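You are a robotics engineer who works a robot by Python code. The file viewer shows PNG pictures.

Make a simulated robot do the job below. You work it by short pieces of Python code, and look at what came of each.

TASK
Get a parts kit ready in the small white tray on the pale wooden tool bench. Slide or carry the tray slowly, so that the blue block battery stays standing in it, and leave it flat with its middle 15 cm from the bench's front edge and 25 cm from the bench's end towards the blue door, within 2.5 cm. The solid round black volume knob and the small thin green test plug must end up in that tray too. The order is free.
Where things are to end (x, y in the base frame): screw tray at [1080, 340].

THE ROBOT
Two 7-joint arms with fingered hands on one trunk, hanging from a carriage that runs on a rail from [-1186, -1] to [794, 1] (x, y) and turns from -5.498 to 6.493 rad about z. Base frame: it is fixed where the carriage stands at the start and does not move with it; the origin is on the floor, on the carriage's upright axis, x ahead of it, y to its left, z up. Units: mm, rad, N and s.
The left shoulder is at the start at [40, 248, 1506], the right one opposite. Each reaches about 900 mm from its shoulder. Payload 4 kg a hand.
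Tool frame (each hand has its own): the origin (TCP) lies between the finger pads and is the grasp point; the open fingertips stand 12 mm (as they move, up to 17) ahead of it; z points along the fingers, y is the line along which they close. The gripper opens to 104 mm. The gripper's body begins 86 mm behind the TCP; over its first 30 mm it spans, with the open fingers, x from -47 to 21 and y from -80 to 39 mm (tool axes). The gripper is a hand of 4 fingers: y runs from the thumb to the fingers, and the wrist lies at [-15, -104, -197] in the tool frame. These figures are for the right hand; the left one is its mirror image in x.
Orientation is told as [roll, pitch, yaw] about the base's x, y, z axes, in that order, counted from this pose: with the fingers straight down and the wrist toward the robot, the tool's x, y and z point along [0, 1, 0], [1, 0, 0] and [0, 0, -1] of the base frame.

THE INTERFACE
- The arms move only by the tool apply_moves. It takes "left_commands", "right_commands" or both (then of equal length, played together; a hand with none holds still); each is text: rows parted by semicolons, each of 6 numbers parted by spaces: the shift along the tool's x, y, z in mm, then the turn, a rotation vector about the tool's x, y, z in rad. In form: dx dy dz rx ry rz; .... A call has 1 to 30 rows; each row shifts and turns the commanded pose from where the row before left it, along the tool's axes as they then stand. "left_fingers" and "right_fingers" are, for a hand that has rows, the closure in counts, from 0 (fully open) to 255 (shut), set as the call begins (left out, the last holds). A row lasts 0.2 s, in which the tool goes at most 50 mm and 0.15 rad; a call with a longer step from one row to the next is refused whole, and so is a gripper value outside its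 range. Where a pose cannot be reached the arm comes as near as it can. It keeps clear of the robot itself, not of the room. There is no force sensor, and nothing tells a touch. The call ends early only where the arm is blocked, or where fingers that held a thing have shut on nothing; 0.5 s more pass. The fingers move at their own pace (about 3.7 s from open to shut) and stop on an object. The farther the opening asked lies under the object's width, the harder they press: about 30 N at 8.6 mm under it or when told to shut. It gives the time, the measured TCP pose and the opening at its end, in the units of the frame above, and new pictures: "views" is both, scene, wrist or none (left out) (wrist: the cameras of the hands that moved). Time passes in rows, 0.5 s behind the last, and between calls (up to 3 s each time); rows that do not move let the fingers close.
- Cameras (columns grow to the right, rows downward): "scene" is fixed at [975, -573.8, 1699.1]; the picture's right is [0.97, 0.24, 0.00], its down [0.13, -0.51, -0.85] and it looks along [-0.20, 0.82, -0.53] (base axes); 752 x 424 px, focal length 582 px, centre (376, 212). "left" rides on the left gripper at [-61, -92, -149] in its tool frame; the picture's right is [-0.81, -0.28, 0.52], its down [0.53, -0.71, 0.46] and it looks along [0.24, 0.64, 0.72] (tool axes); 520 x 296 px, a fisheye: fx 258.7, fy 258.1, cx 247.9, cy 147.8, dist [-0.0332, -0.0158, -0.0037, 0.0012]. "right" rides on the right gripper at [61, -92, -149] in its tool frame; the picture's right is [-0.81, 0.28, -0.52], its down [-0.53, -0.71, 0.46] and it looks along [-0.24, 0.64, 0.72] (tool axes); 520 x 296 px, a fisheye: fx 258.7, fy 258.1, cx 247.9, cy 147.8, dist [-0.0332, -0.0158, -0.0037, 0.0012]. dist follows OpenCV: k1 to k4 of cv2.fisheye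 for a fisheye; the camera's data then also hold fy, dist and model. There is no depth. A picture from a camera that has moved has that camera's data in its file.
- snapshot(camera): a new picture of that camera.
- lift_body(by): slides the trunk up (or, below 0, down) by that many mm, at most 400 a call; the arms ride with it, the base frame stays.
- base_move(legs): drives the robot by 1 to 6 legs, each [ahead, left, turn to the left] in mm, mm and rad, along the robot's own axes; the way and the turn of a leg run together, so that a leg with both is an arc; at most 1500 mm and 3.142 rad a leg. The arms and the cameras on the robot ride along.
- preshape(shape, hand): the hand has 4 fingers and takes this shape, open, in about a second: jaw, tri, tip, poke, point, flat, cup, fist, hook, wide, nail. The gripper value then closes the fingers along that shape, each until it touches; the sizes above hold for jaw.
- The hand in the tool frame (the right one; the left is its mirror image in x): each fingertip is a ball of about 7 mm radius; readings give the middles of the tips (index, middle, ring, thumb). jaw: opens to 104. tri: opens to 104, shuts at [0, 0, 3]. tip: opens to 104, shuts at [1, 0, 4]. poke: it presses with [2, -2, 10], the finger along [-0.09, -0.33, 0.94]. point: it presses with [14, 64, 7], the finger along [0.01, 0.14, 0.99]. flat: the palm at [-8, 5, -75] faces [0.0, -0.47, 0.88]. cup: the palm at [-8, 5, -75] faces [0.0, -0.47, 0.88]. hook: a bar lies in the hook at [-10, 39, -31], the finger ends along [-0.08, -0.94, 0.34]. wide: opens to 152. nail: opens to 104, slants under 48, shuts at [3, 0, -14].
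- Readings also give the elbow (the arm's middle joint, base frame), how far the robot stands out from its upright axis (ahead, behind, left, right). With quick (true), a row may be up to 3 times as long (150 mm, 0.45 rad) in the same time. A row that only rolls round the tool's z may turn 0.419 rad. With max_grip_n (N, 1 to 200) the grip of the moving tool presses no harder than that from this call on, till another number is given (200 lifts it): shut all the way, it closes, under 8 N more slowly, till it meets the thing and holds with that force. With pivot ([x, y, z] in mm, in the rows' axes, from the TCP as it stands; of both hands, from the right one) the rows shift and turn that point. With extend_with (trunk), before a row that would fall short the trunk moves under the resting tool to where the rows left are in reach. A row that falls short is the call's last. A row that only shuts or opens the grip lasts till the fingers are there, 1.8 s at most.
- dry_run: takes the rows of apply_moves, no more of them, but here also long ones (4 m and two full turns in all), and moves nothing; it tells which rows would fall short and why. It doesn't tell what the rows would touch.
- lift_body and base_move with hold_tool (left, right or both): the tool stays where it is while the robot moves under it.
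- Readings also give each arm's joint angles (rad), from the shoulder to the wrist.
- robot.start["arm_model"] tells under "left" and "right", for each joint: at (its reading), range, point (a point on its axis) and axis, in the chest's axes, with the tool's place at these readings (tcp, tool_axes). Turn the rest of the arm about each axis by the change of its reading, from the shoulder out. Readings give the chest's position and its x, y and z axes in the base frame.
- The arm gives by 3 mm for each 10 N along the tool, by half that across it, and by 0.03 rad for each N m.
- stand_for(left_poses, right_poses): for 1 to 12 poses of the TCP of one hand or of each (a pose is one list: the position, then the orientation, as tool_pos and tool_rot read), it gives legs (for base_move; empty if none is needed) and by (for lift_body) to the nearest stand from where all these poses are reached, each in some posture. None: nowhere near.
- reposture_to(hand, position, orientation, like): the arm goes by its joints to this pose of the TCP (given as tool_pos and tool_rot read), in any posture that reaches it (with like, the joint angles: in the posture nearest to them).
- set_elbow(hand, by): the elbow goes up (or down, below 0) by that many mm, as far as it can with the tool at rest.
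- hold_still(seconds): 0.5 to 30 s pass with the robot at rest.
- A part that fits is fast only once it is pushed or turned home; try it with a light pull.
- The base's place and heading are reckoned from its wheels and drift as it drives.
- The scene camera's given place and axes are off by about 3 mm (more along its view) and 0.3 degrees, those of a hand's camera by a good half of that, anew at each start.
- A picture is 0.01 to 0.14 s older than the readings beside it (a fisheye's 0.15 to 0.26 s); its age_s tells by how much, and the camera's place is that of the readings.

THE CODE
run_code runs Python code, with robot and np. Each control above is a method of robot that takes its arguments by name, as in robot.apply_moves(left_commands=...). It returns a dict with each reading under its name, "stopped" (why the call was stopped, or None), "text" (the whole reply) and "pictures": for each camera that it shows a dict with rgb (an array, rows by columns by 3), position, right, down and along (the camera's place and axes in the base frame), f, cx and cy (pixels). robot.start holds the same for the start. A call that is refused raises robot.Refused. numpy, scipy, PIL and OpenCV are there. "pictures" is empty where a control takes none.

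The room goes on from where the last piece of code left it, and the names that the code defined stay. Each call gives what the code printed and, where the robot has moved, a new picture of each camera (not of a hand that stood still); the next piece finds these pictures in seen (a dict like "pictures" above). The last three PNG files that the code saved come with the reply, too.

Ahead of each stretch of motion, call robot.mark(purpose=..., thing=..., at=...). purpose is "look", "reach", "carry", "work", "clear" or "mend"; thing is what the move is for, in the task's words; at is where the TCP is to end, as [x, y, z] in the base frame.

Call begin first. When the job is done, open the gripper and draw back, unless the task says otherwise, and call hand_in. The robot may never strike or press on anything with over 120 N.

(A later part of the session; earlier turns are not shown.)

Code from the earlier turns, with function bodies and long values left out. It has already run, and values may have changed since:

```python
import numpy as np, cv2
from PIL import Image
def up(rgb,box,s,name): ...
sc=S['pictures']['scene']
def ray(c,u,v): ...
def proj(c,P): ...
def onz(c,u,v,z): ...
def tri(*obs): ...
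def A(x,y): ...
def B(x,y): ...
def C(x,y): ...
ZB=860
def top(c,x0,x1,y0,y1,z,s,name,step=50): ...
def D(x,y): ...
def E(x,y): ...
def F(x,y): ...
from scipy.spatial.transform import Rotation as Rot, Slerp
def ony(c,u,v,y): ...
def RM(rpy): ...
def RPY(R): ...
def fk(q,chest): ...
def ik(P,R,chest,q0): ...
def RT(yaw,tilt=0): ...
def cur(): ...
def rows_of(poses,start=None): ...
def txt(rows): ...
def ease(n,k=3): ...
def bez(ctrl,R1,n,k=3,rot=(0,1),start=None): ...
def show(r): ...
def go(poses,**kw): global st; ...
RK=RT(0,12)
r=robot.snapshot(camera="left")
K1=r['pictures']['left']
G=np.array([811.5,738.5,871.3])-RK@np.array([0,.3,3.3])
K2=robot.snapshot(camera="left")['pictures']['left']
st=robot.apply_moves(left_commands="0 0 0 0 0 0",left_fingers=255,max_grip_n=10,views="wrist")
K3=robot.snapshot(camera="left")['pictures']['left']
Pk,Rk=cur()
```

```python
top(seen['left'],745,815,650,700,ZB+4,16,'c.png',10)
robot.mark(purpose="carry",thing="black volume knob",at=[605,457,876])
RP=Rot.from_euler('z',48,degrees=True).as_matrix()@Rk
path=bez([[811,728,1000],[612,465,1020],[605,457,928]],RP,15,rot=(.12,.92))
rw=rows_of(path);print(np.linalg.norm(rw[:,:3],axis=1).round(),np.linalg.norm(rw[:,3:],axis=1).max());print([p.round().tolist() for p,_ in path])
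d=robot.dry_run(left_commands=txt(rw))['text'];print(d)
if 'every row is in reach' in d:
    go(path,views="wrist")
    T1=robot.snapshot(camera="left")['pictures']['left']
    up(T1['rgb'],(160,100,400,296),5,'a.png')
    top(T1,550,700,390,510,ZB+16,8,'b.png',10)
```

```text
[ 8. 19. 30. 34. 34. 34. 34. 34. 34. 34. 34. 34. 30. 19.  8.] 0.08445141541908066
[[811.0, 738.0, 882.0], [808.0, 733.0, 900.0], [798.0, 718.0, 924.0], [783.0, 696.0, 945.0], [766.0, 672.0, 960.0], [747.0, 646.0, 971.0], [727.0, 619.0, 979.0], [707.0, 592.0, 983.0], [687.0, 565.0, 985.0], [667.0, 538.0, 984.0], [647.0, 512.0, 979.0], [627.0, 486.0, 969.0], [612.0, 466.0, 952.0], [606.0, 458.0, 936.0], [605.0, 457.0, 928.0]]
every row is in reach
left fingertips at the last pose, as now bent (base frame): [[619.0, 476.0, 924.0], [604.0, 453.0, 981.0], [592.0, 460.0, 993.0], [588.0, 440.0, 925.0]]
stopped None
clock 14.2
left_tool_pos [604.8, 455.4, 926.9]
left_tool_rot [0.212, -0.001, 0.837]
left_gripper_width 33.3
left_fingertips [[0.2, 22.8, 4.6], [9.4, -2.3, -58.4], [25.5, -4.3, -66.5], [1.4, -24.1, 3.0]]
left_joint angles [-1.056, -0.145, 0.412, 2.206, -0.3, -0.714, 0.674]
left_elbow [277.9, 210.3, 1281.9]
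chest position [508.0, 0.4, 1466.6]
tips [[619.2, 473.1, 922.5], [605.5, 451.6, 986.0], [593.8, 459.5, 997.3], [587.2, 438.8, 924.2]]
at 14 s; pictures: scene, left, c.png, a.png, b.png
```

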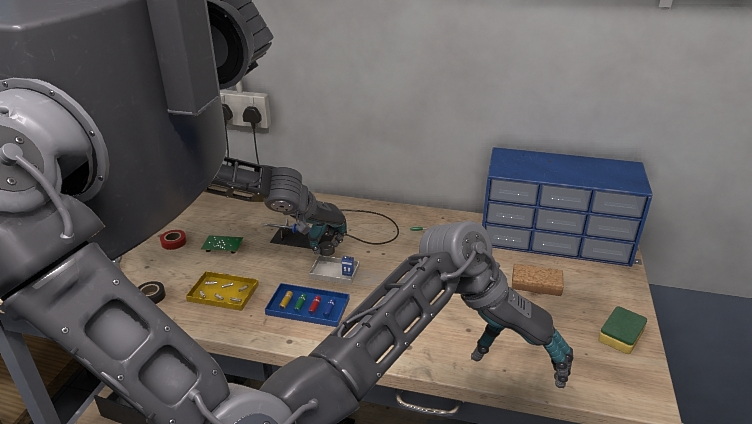

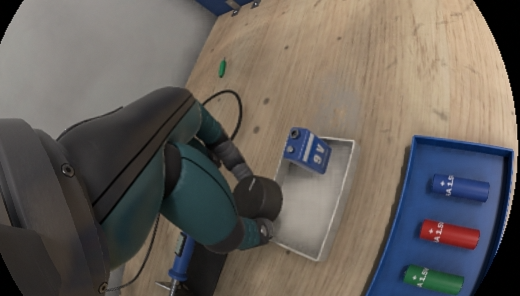

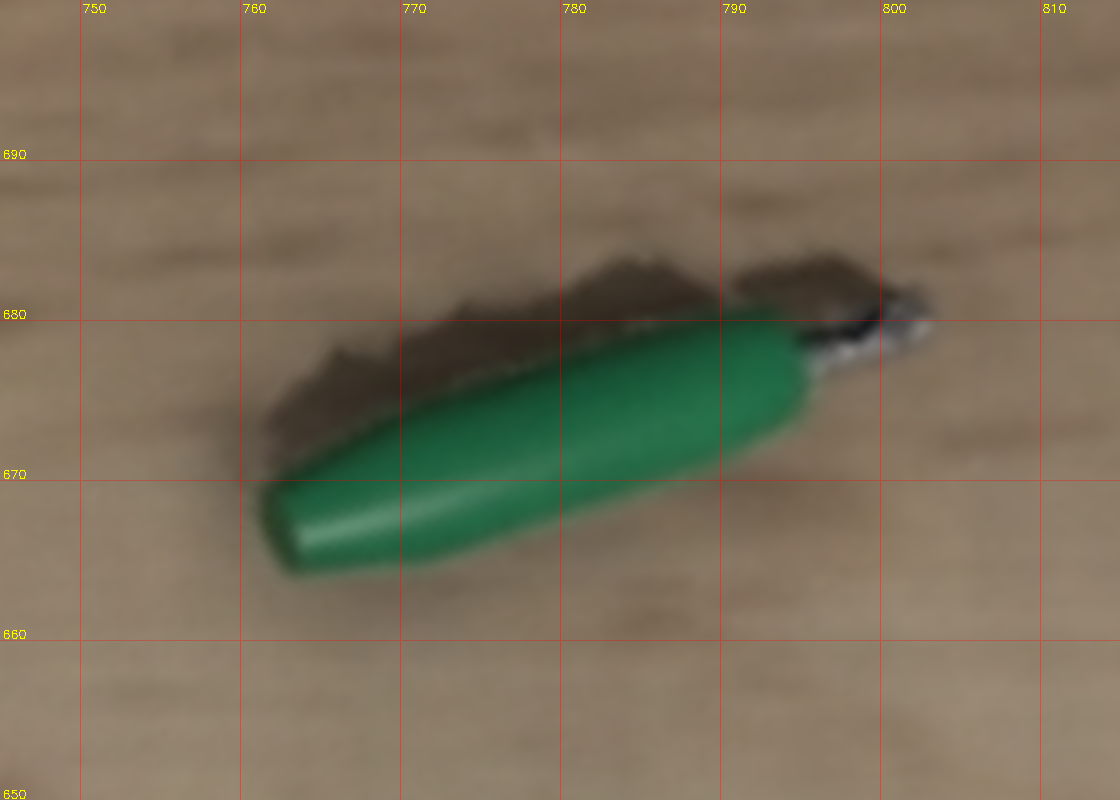

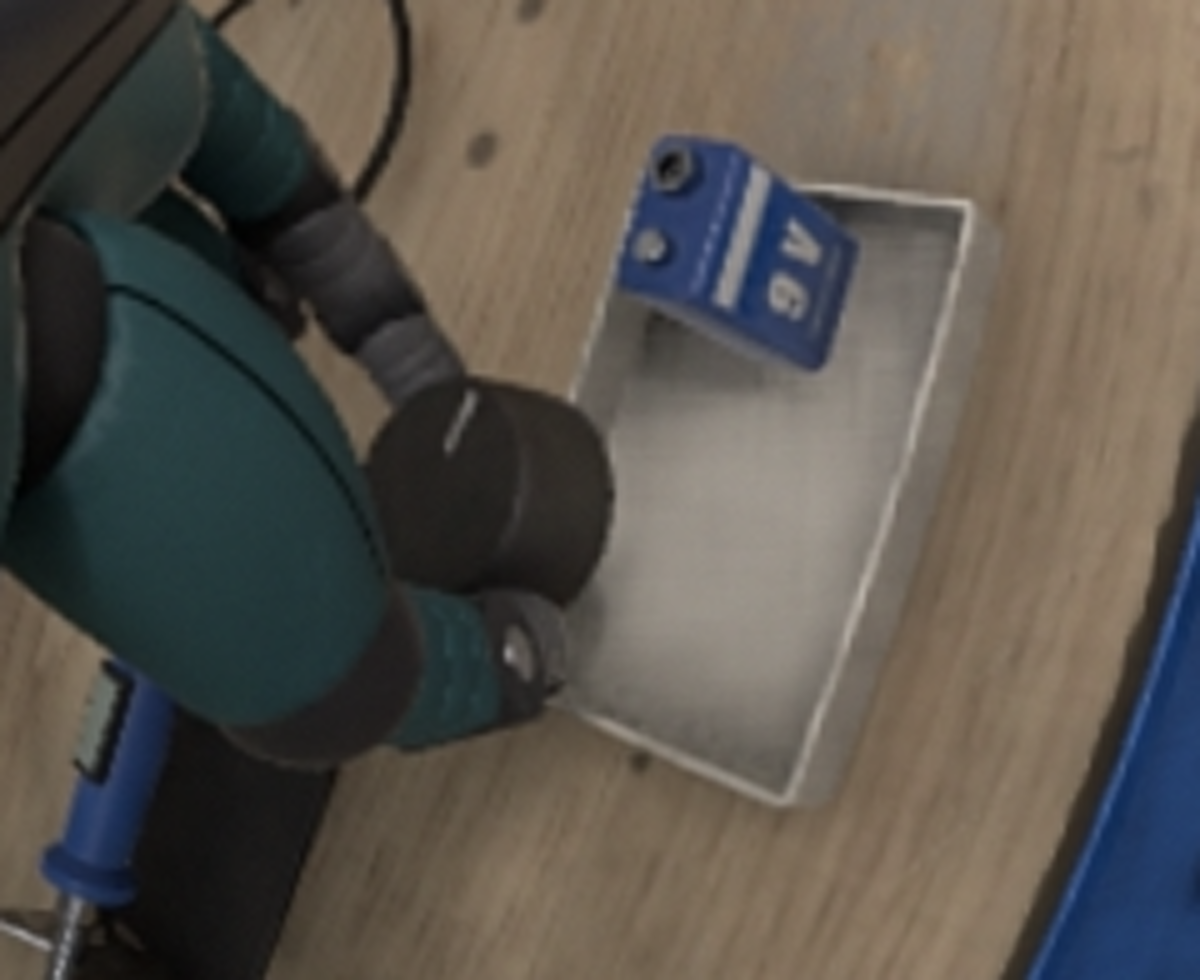

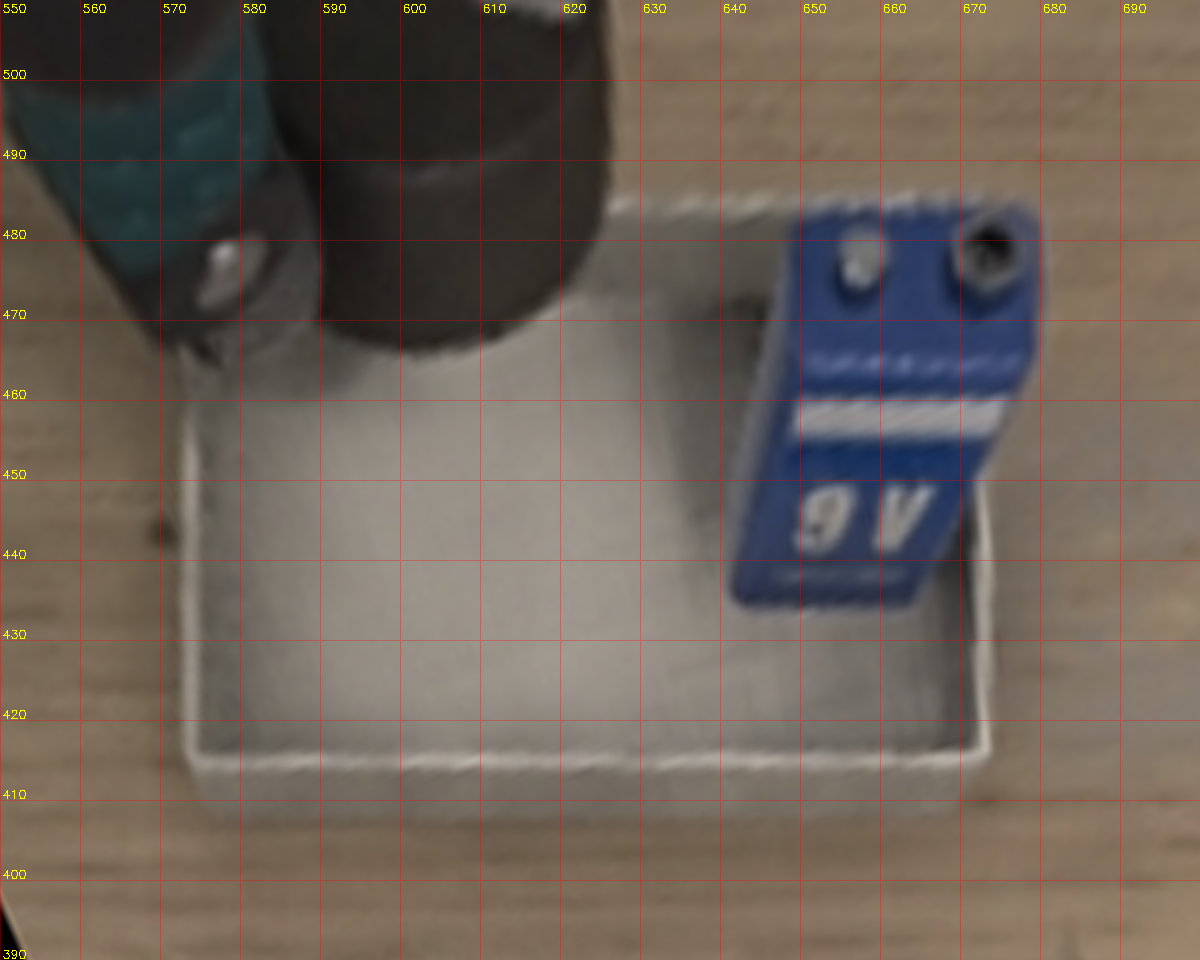

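```python
robot.mark(purpose="carry",thing="black volume knob",at=[604,454,876])
go(bez([[604.5,454.3,876.3]],RP,7),views="wrist")
T2=st['pictures']['left']
up(T2['rgb'],(160,100,400,296),5,'a.png')
top(T2,550,700,390,510,ZB+16,8,'b.png',10)
```

```text
stopped None
clock 16.0
left_tool_pos [604.1, 455.8, 875.5]
left_tool_rot [0.22, -0.005, 0.839]
left_gripper_width 33.3
left_fingertips [[0.2, 22.8, 4.6], [9.4, -2.3, -58.4], [25.5, -4.3, -66.5], [1.4, -24.1, 3.0]]
left_joint angles [-1.014, -0.021, 0.318, 2.033, -0.468, -0.681, 0.929]
left_elbow [282.3, 249.7, 1270.5]
chest position [508.0, 0.4, 1466.2]
tips [[618.5, 473.6, 871.2], [605.0, 451.5, 934.5], [593.3, 459.3, 945.9], [586.5, 439.2, 872.8]]
at 16 s; pictures: scene, left, a.png, b.png
```

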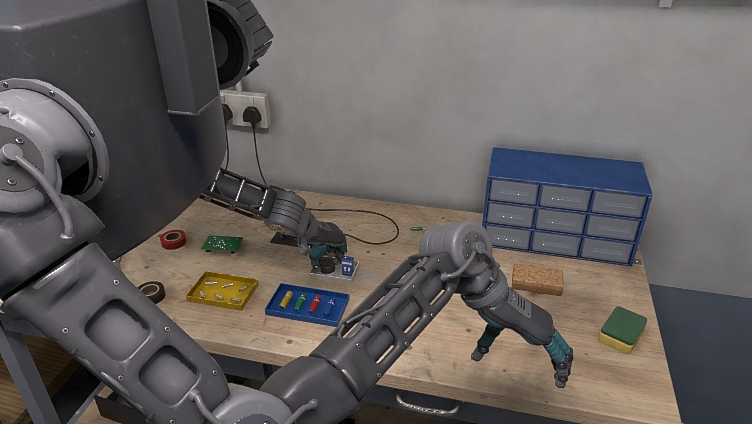

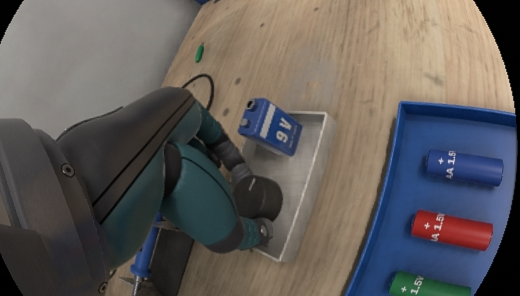

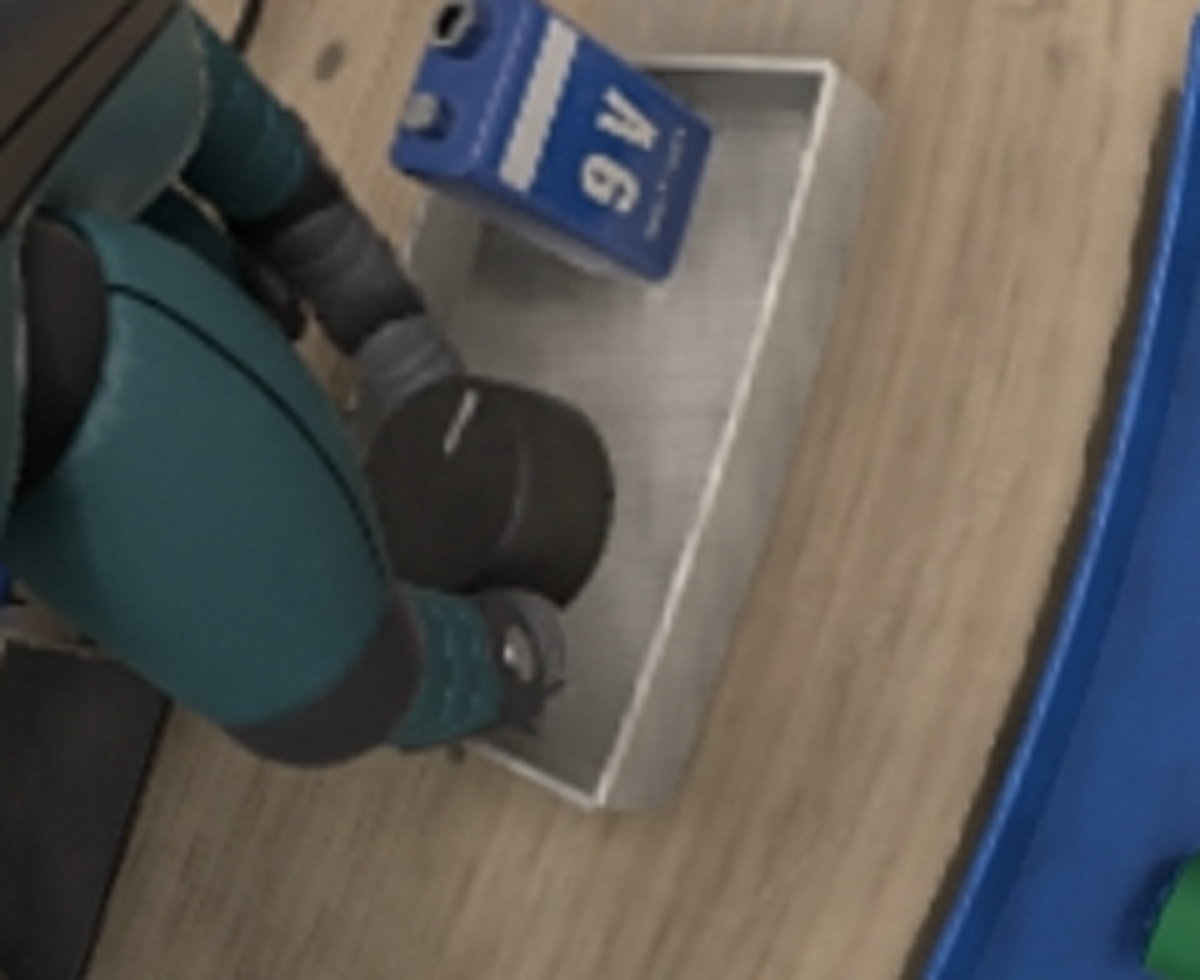

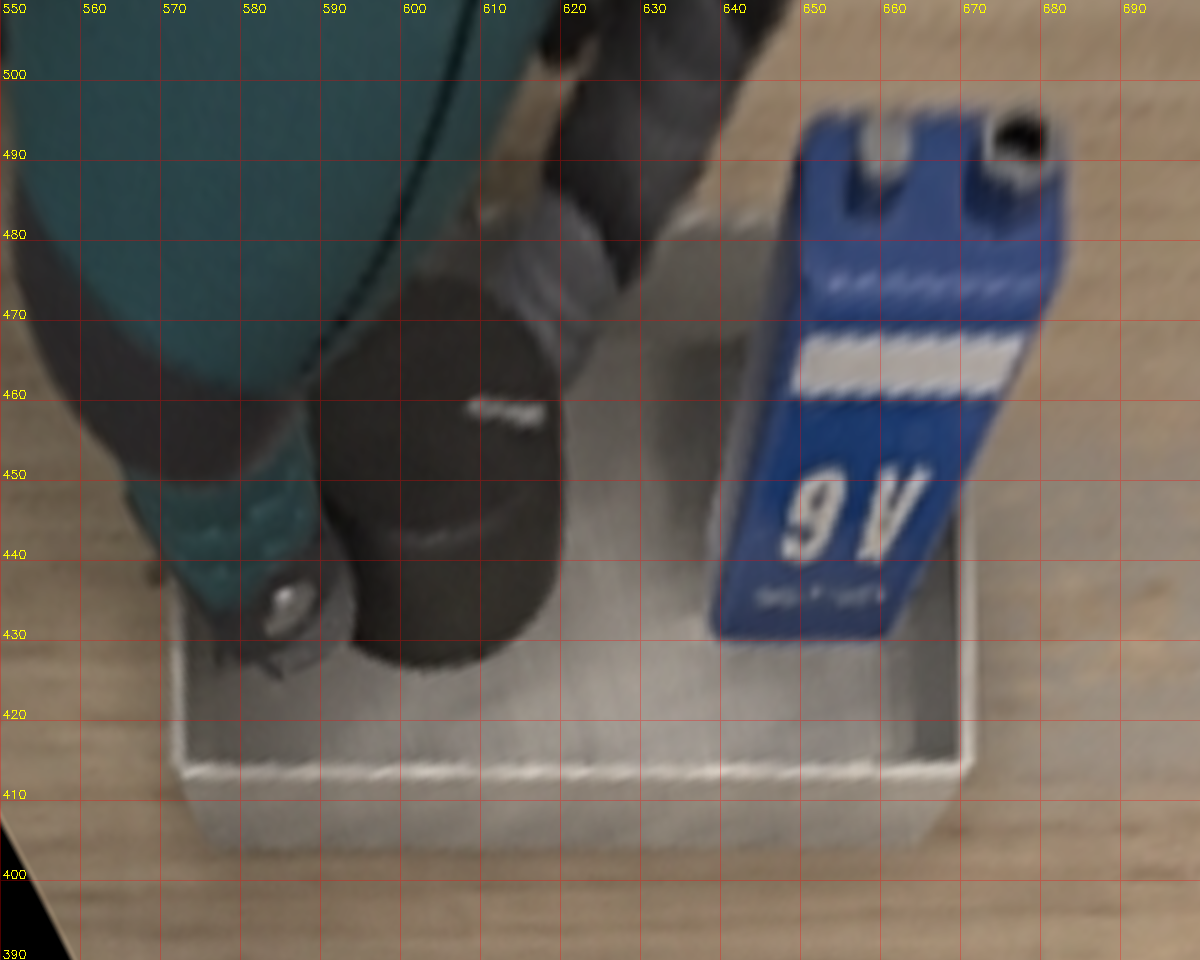

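```python
robot.mark(purpose="clear",thing="black volume knob",at=[607,460,950])
st=robot.apply_moves(left_commands="0 0 0 0 0 0",left_fingers=157);show(st)
P,R=cur()
go(bez([P+[0,0,45],[607,460,950]],RT(52,9),6,k=2.5,rot=(.35,1)),views="wrist")
T3=st['pictures']['left']
robot.mark(purpose="reach",thing="green test plug",at=[778,672,855])
st=robot.preshape(shape="nail",hand="left");show(st)
top(T3,550,700,390,510,ZB+16,8,'b.png',10)
```

```text
stopped None
clock 17.1
left_tool_pos [604.0, 455.7, 875.6]
left_tool_rot [0.22, -0.005, 0.839]
left_gripper_width 39.5
left_fingertips [[0.0, 26.2, 4.3], [9.0, -3.2, -53.3], [24.7, -6.5, -61.6], [0.9, -28.4, 3.0]]
left_joint angles [-1.016, -0.021, 0.318, 2.033, -0.468, -0.682, 0.929]
left_elbow [284.2, 250.2, 1269.4]
chest position [508.0, 0.4, 1466.2]
tips [[620.8, 475.8, 871.5], [603.8, 451.2, 929.6], [591.5, 457.7, 941.1], [583.9, 435.6, 872.7]]
stopped None
clock 18.8
left_tool_pos [606.8, 458.4, 950.8]
left_tool_rot [0.159, 0.003, 0.909]
left_gripper_width 40.0
left_fingertips [[0.0, 26.2, 4.3], [9.0, -3.9, -47.6], [25.4, -6.7, -55.8], [0.4, -28.4, 2.7]]
left_joint angles [-1.15, 0.009, 0.375, 2.281, -0.286, -0.806, 0.918]
left_elbow [258.2, 258.3, 1307.8]
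chest position [508.0, 0.4, 1466.5]
tips [[622.4, 479.5, 946.5], [603.4, 456.3, 999.2], [590.0, 463.2, 1009.9], [588.7, 436.5, 948.3]]
stopped None
clock 19.7
left_tool_pos [606.8, 458.4, 950.5]
left_tool_rot [0.159, 0.003, 0.909]
left_gripper_width 95.5
left_fingertips [[-0.6, 54.2, 2.3], [9.0, -3.9, -47.6], [25.4, -6.7, -55.8], [0.2, -58.8, 2.6]]
left_joint angles [-1.15, 0.007, 0.374, 2.281, -0.286, -0.806, 0.918]
left_elbow [258.2, 258.3, 1307.8]
chest position [508.0, 0.4, 1466.5]
tips [[640.3, 501.0, 948.0], [603.4, 456.3, 998.9], [590.0, 463.2, 1009.6], [570.2, 412.4, 948.1]]
at 20 s; pictures: scene, left, b.png
```

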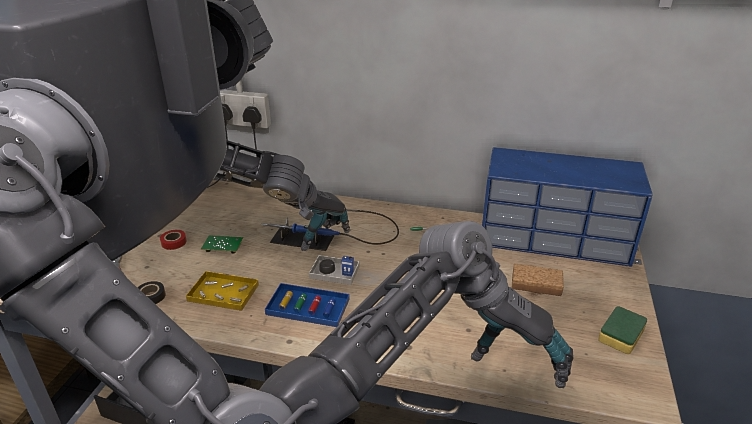

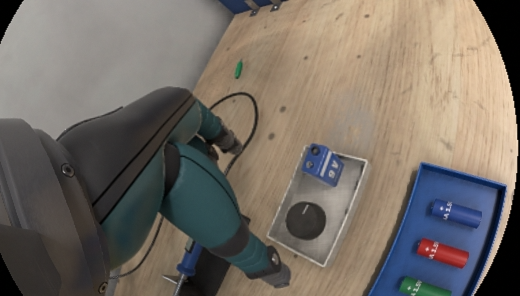

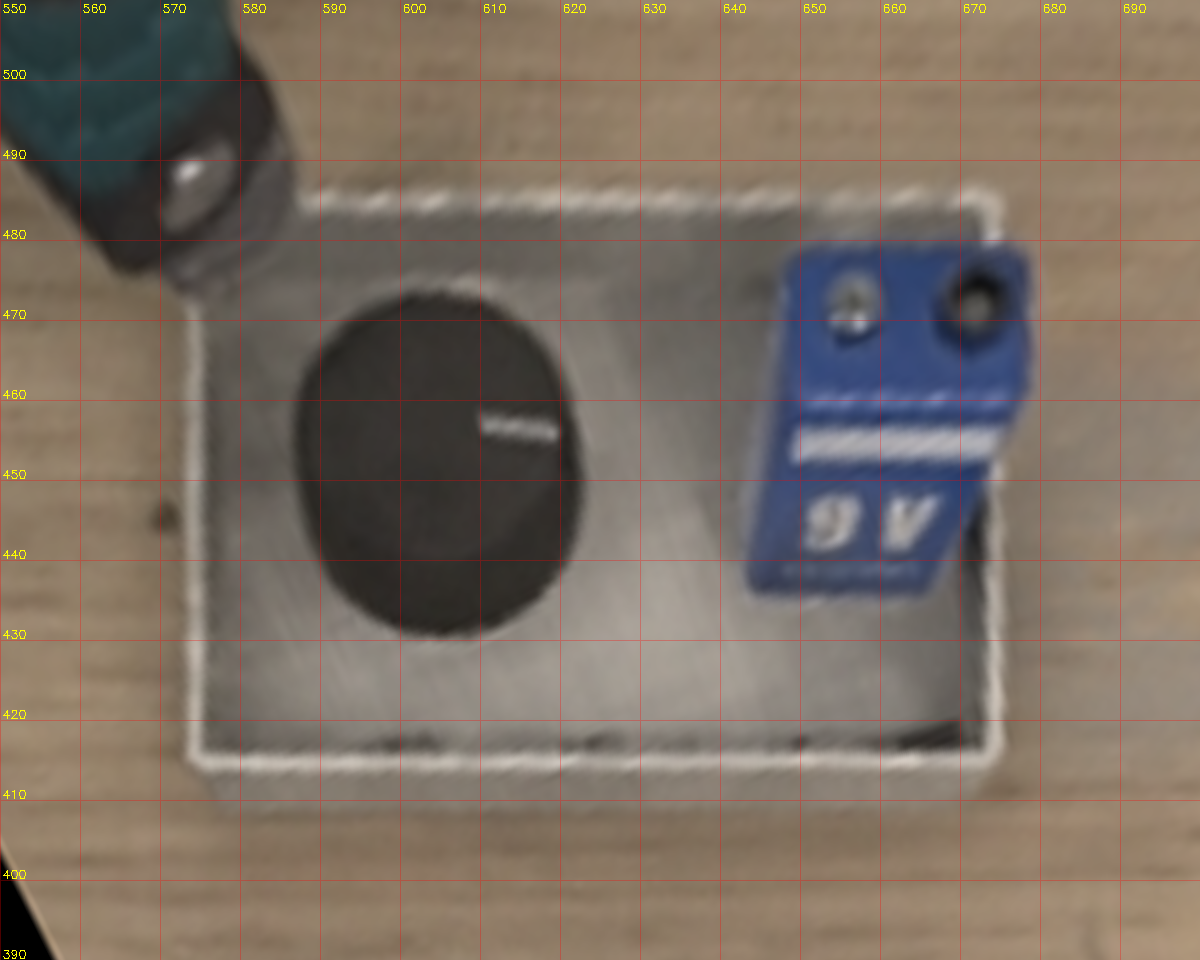

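```python
robot.mark(purpose="reach",thing="green test plug",at=[778,672,855])
RG=RT(107)
path=bez([[700,570,960],[777,672,945],[777,672,885]],RG,15,rot=(0,.9))
rw=rows_of(path);print(np.linalg.norm(rw[:,:3],axis=1).round(),np.linalg.norm(rw[:,3:],axis=1).max())
d=robot.dry_run(left_commands=txt(rw))['text'];print(d)
if 'every row is in reach' in d:
    go(path,left_fingers=208,views="wrist")
    G1=robot.snapshot(camera="left")['pictures']['left']
    up(G1['rgb'],(160,120,360,296),5,'a.png')
    top(G1,745,815,640,710,ZB+4.5,14,'b.png',10)
    s=robot.snapshot(camera="scene")['pictures']['scene'];up(s['rgb'],(380,160,460,245),12,'c.png')
```

```text
[ 6. 14. 22. 24. 24. 24. 24. 24. 24. 24. 24. 24. 22. 14.  6.] 0.08699173358959213
every row is in reach
left fingertips at the last pose, as now bent (base frame): [[762.0, 727.0, 883.0], [770.0, 668.0, 933.0], [756.0, 660.0, 942.0], [795.0, 617.0, 885.0]]
stopped None
clock 23.8
left_tool_pos [776.6, 672.5, 887.1]
left_tool_rot [-0.005, 0.003, 1.864]
left_gripper_width 19.9
left_fingertips [[-3.2, 16.9, -14.3], [9.0, -3.9, -47.6], [25.8, -8.0, -54.9], [-2.7, -17.7, -14.6]]
left_joint angles [-0.19, 0.339, 0.534, 1.401, -0.251, -1.276, 1.436]
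left_elbow [511.7, 370.1, 1166.4]
chest position [508.1, 0.4, 1466.2]
tips [[774.7, 689.6, 901.4], [768.8, 666.2, 934.7], [753.9, 657.5, 941.9], [784.2, 656.4, 901.8]]
at 24 s; pictures: scene, left, a.png, b.png, c.png
```

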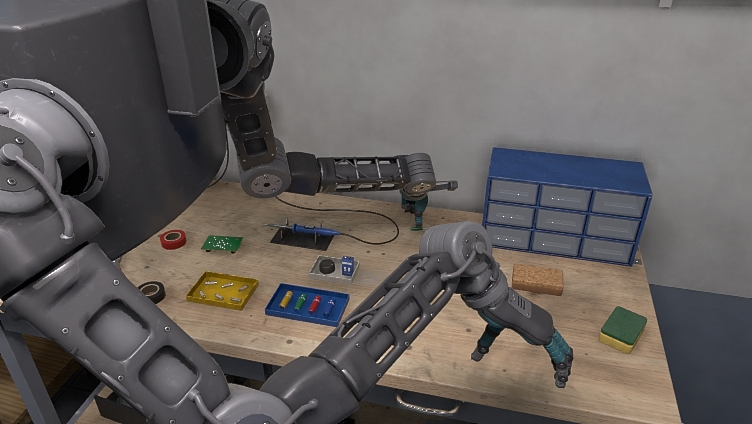

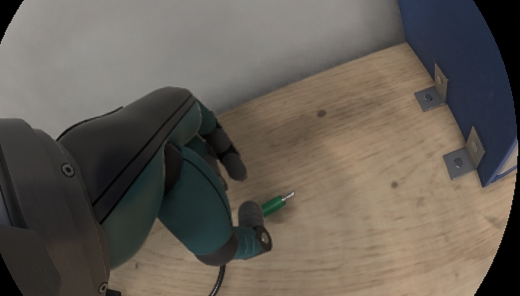

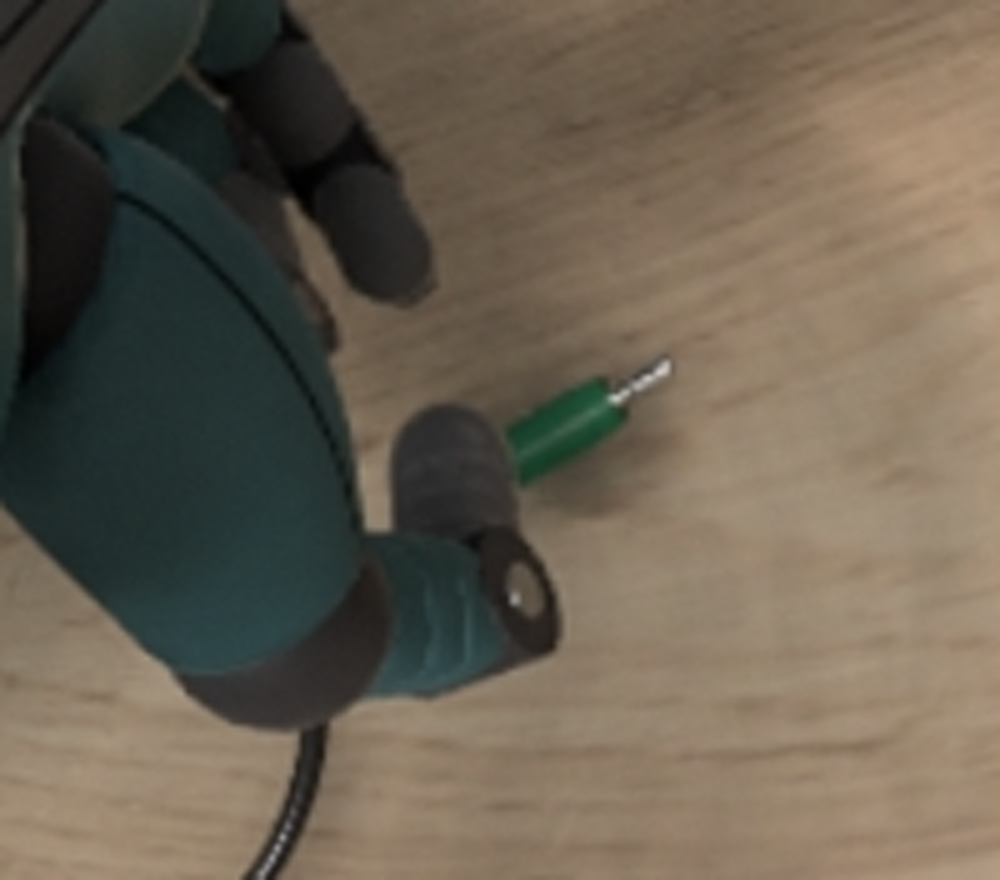

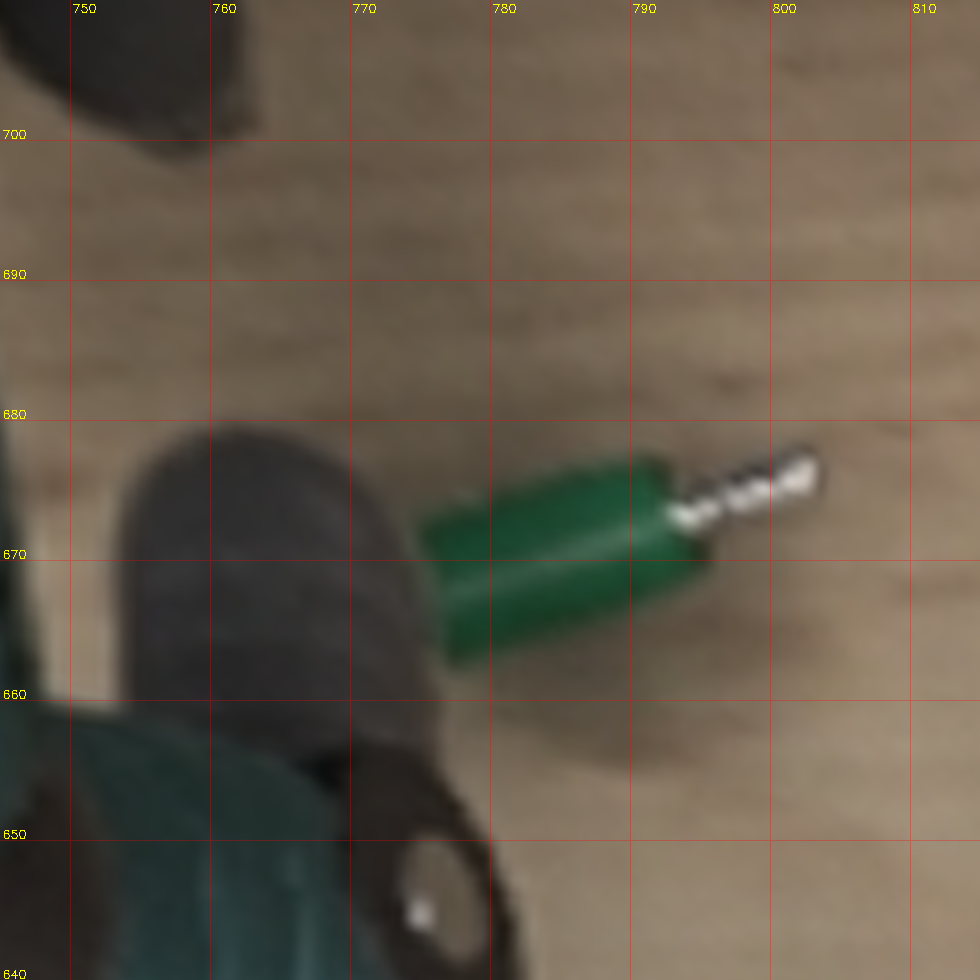

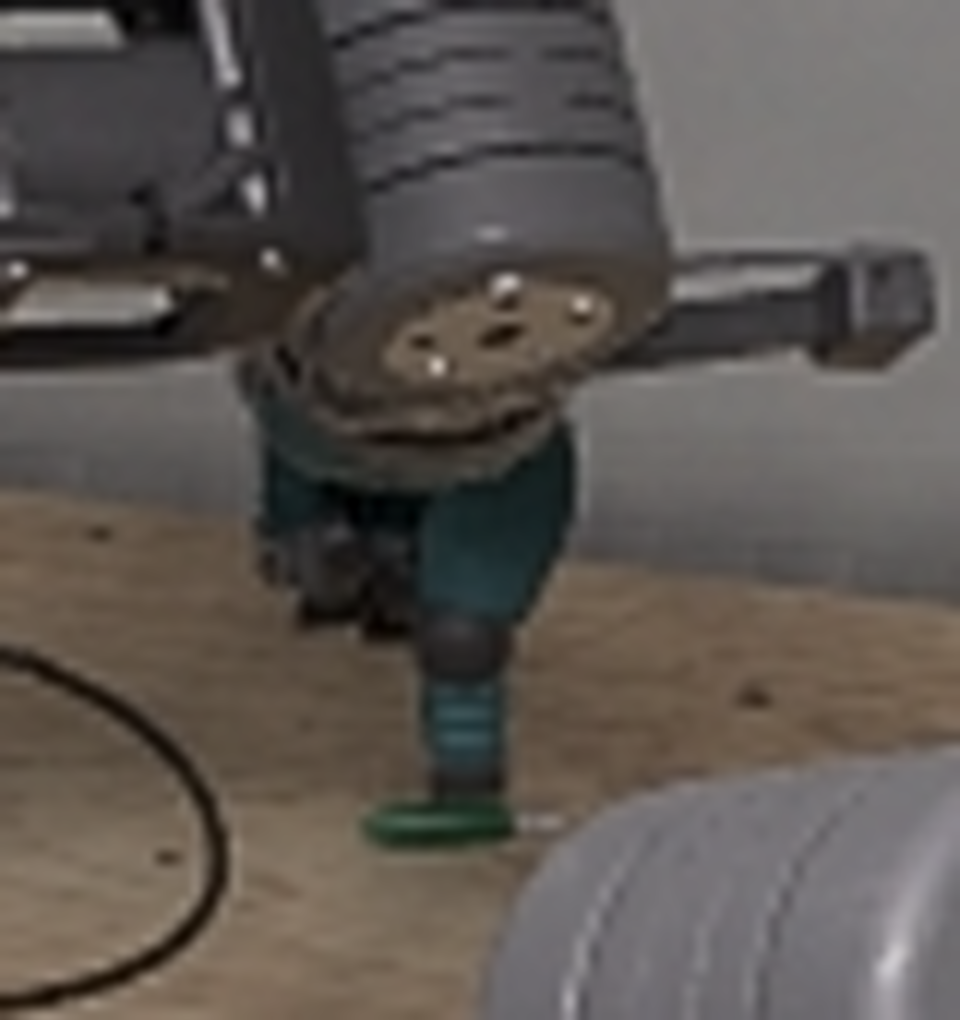

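```python
def blob(c,P,w=5):
    u,v=proj(c,P)[0]
    g=c['rgb'].astype(float).mean(2)
    for it in range(4):
        ui,vi=int(round(u)),int(round(v));pa=g[vi-w:vi+w+1,ui-w:ui+w+1]
        m=np.percentile(pa,70);wt=np.clip(m-pa-0.35*(m-pa.min()),0,None)
        Y,X=np.mgrid[vi-w:vi+w+1,ui-w:ui+w+1];u,v=(wt*X).sum()/wt.sum(),(wt*Y).sum()/wt.sum()
    return c,u,v
for P in ([875,664,860],):
    o=[blob(c,P,7) for c in (K1,K2,K3,G1)]
    print([onz(*a,860).round(1) for a in o]);print(tri(*o),tri(o[2],o[3]),tri(o[0],o[3]))
o=[blob(c,[722,651,860],7) for c in (K2,K3,G1)];print([onz(*a,860).round(1) for a in o],tri(*o))
print(onz(*blob(G1,[837,744,860],8),860),onz(*blob(sc,[877,664,860],2),860),onz(*blob(sc,[722,651,860],2),860))
P,R=cur()
im=cv2.resize(np.ascontiguousarray(G1['rgb'][140:280,190:310]),None,fx=8,fy=8,interpolation=cv2.INTER_CUBIC)
for t in (st['left_fingertips'][0],st['left_fingertips'][3]):
    W=P+R@np.array(t);p=proj(G1,W)[0];rad=7/np.linalg.norm(W-G1['position'])*258.5*8
    cv2.circle(im,(int((p[0]-190+.5)*8),int((p[1]-140+.5)*8)),int(rad),(255,255,0),1)
Image.fromarray(im).save('a.png')
o,d=ray(G1,160+524/5-.5,120+592/5-.5);ot,dt=R.T@(o-P),R.T@d
print('thumb joint',ot+dt*(-11-ot[0])/dt[0])
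```

```text
[array([873.5, 665.7, 860. ]), array([872.5, 666.3, 860. ]), array([876.8, 666. , 860. ]), array([877.2, 662.3, 860. ])]
(array([877.7, 665.8, 856. ]), [1.1, 1.3, 2.3, 2.1]) (array([877.7, 664.6, 858.3]), [1.7, 1.7]) (array([878.1, 665.7, 853.1]), [1.1, 1.1])
[array([720.1, 653.4, 860. ]), array([721.7, 652.7, 860. ]), array([709.3, 668.7, 860. ])] (array([722. , 655.6, 877. ]), [3.6, 3.6, 7.0])
[836.3678035  742.52388681 860.        ] [876.74805843 665.40792269 860.        ] [722.73335612 651.90429524 860.        ]
thumb joint [-11.         -43.49730745 -22.66097608]
at 24 s; pictures: a.png
```

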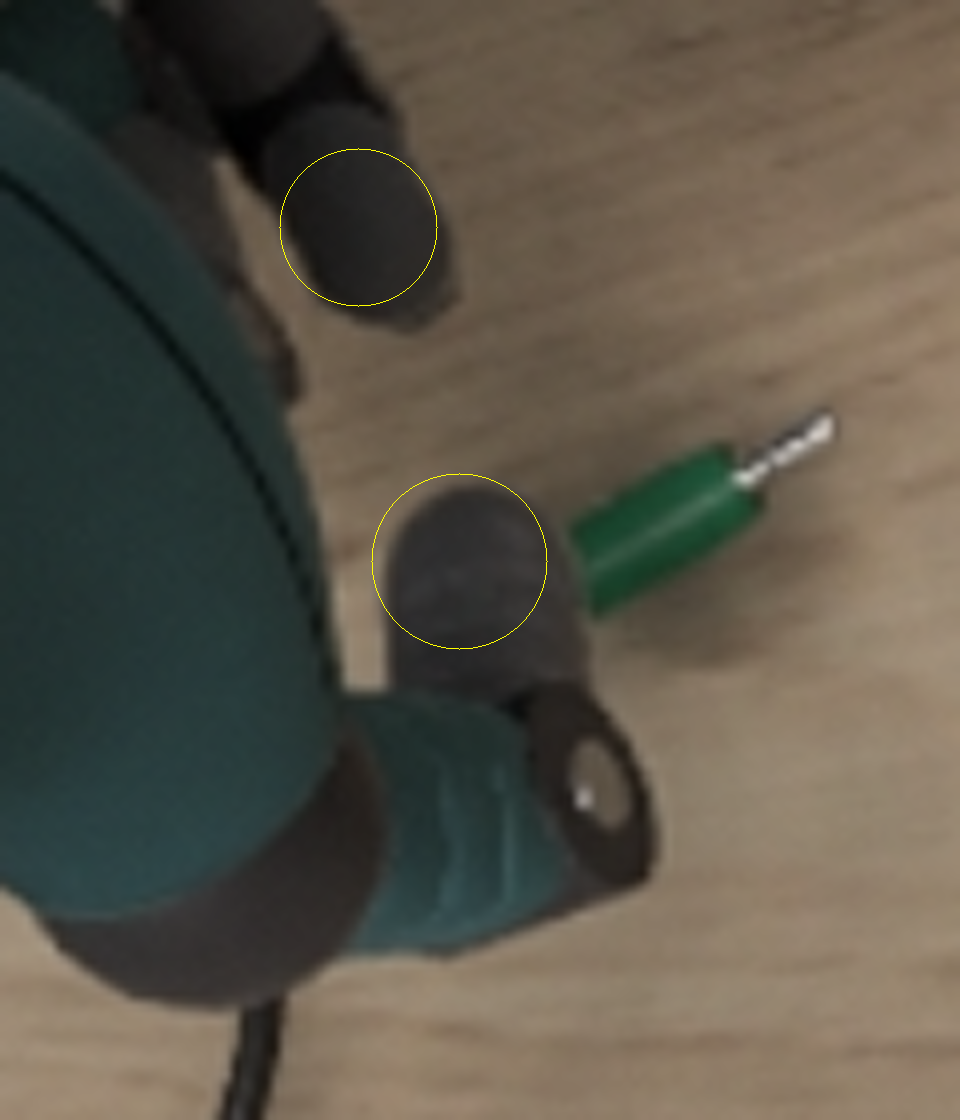

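```python
robot.mark(purpose="reach",thing="green test plug",at=[776,670,852])
G=np.array([779,670.8,866])-RG@np.array([-3,-.4,-14.4]);print(G)
go(bez([G],RG,6),views="wrist")
G2=st['pictures']['left']
up(G2['rgb'],(160,120,360,296),5,'a.png')
top(G2,745,815,640,710,ZB+4.5,14,'b.png',10)
print(onz(*blob(G2,[877,664,860],8),860),onz(*blob(G2,[837,744,860],8),860))
```

```text
[776.01413705 670.30540679 851.6       ]
stopped None
clock 25.5
left_tool_pos [776.3, 672.2, 852.1]
left_tool_rot [0.002, -0.005, 1.867]
left_gripper_width 20.0
left_fingertips [[-3.2, 16.9, -14.3], [9.0, -3.9, -47.6], [25.8, -8.0, -54.9], [-1.5, -17.8, -15.6]]
left_joint angles [-0.147, 0.335, 0.506, 1.274, -0.297, -1.194, 1.482]
left_elbow [524.8, 368.4, 1161.9]
chest position [508.1, 0.4, 1466.2]
tips [[774.5, 689.2, 866.5], [769.0, 665.6, 899.7], [754.1, 656.8, 907.0], [783.0, 655.5, 867.6]]
[876.59947721 663.53789358 860.        ] [835.22605918 745.18386778 860.        ]
at 25 s; pictures: scene, left, a.png, b.png
```

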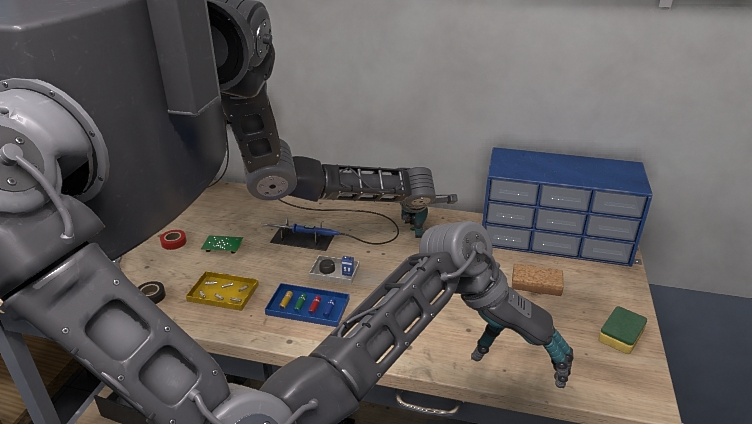

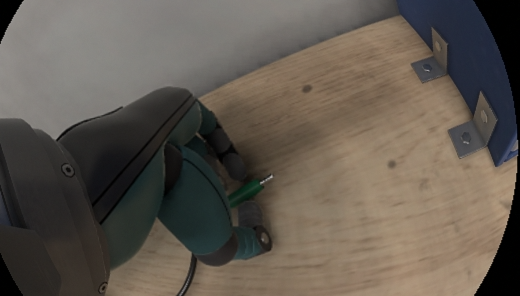

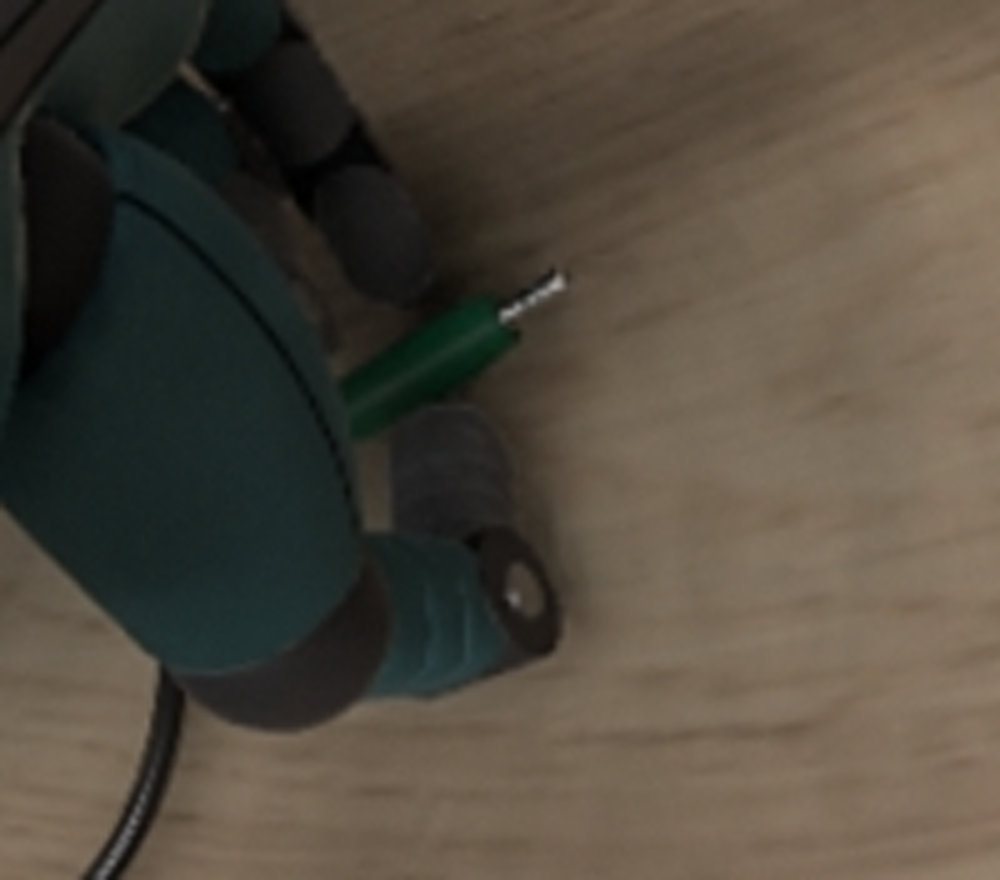

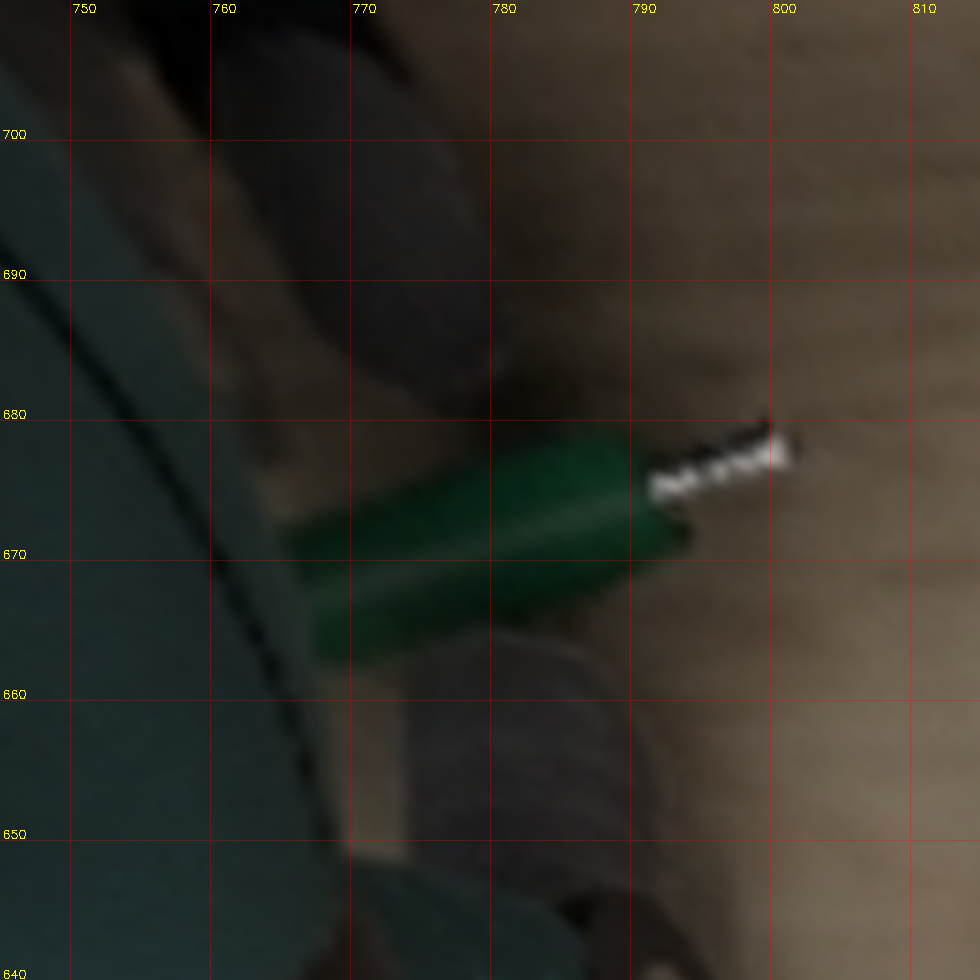

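```python
st=robot.apply_moves(left_commands="0 0 1.5 0 0 0; "+"; ".join(["0 0 0 0 0 0"]*6),left_fingers=255,max_grip_n=5,views="wrist");show(st)
def upg(rgb,box,s,name,g=.6): up((255*(rgb/255.)**g).astype(np.uint8),box,s,name)
upg(st['pictures']['left']['rgb'],(190,140,310,270),7,'a.png')
if 4<st['left_gripper_width']<13 and not st['stopped']:
    robot.mark(purpose="carry",thing="green test plug",at=[620,430,870])
    st=robot.apply_moves(left_commands="; ".join(["0 0 -8 0 0 0"]*4),views="wrist");show(st)
    upg(st['pictures']['left']['rgb'],(190,140,310,270),7,'b.png')
    s=robot.snapshot(camera="scene")['pictures']['scene'];up(s['rgb'],(380,160,460,245),12,'c.png')
```

```text
stopped None
clock 27.3
left_tool_pos [778.8, 673.7, 851.9]
left_tool_rot [-0.001, -0.002, 1.868]
left_gripper_width 7.3
left_fingertips [[-3.9, 8.7, -14.9], [8.4, -2.0, -55.3], [25.1, -6.9, -62.2], [-3.5, -12.3, -16.5]]
left_joint angles [-0.145, 0.337, 0.508, 1.269, -0.293, -1.189, 1.482]
left_elbow [524.7, 371.6, 1163.2]
chest position [508.1, 0.9, 1466.2]
tips [[780.0, 683.1, 866.8], [771.3, 669.2, 907.2], [756.8, 659.6, 914.1], [785.7, 662.9, 868.4]]
stopped None
clock 28.5
left_tool_pos [778.0, 672.9, 883.0]
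left_tool_rot [0.001, 0.003, 1.868]
left_gripper_width 5.8
left_fingertips [[-3.8, 8.0, -14.7], [8.6, -2.8, -56.8], [25.3, -4.9, -64.6], [-3.0, -12.1, -14.6]]
left_joint angles [-0.176, 0.333, 0.536, 1.386, -0.267, -1.271, 1.433]
left_elbow [515.9, 369.8, 1161.8]
chest position [508.0, 0.4, 1466.2]
tips [[779.3, 681.7, 897.7], [770.6, 667.9, 939.8], [755.2, 661.0, 947.6], [784.4, 662.3, 897.6]]
at 29 s; pictures: scene, left, a.png, b.png, c.png
```

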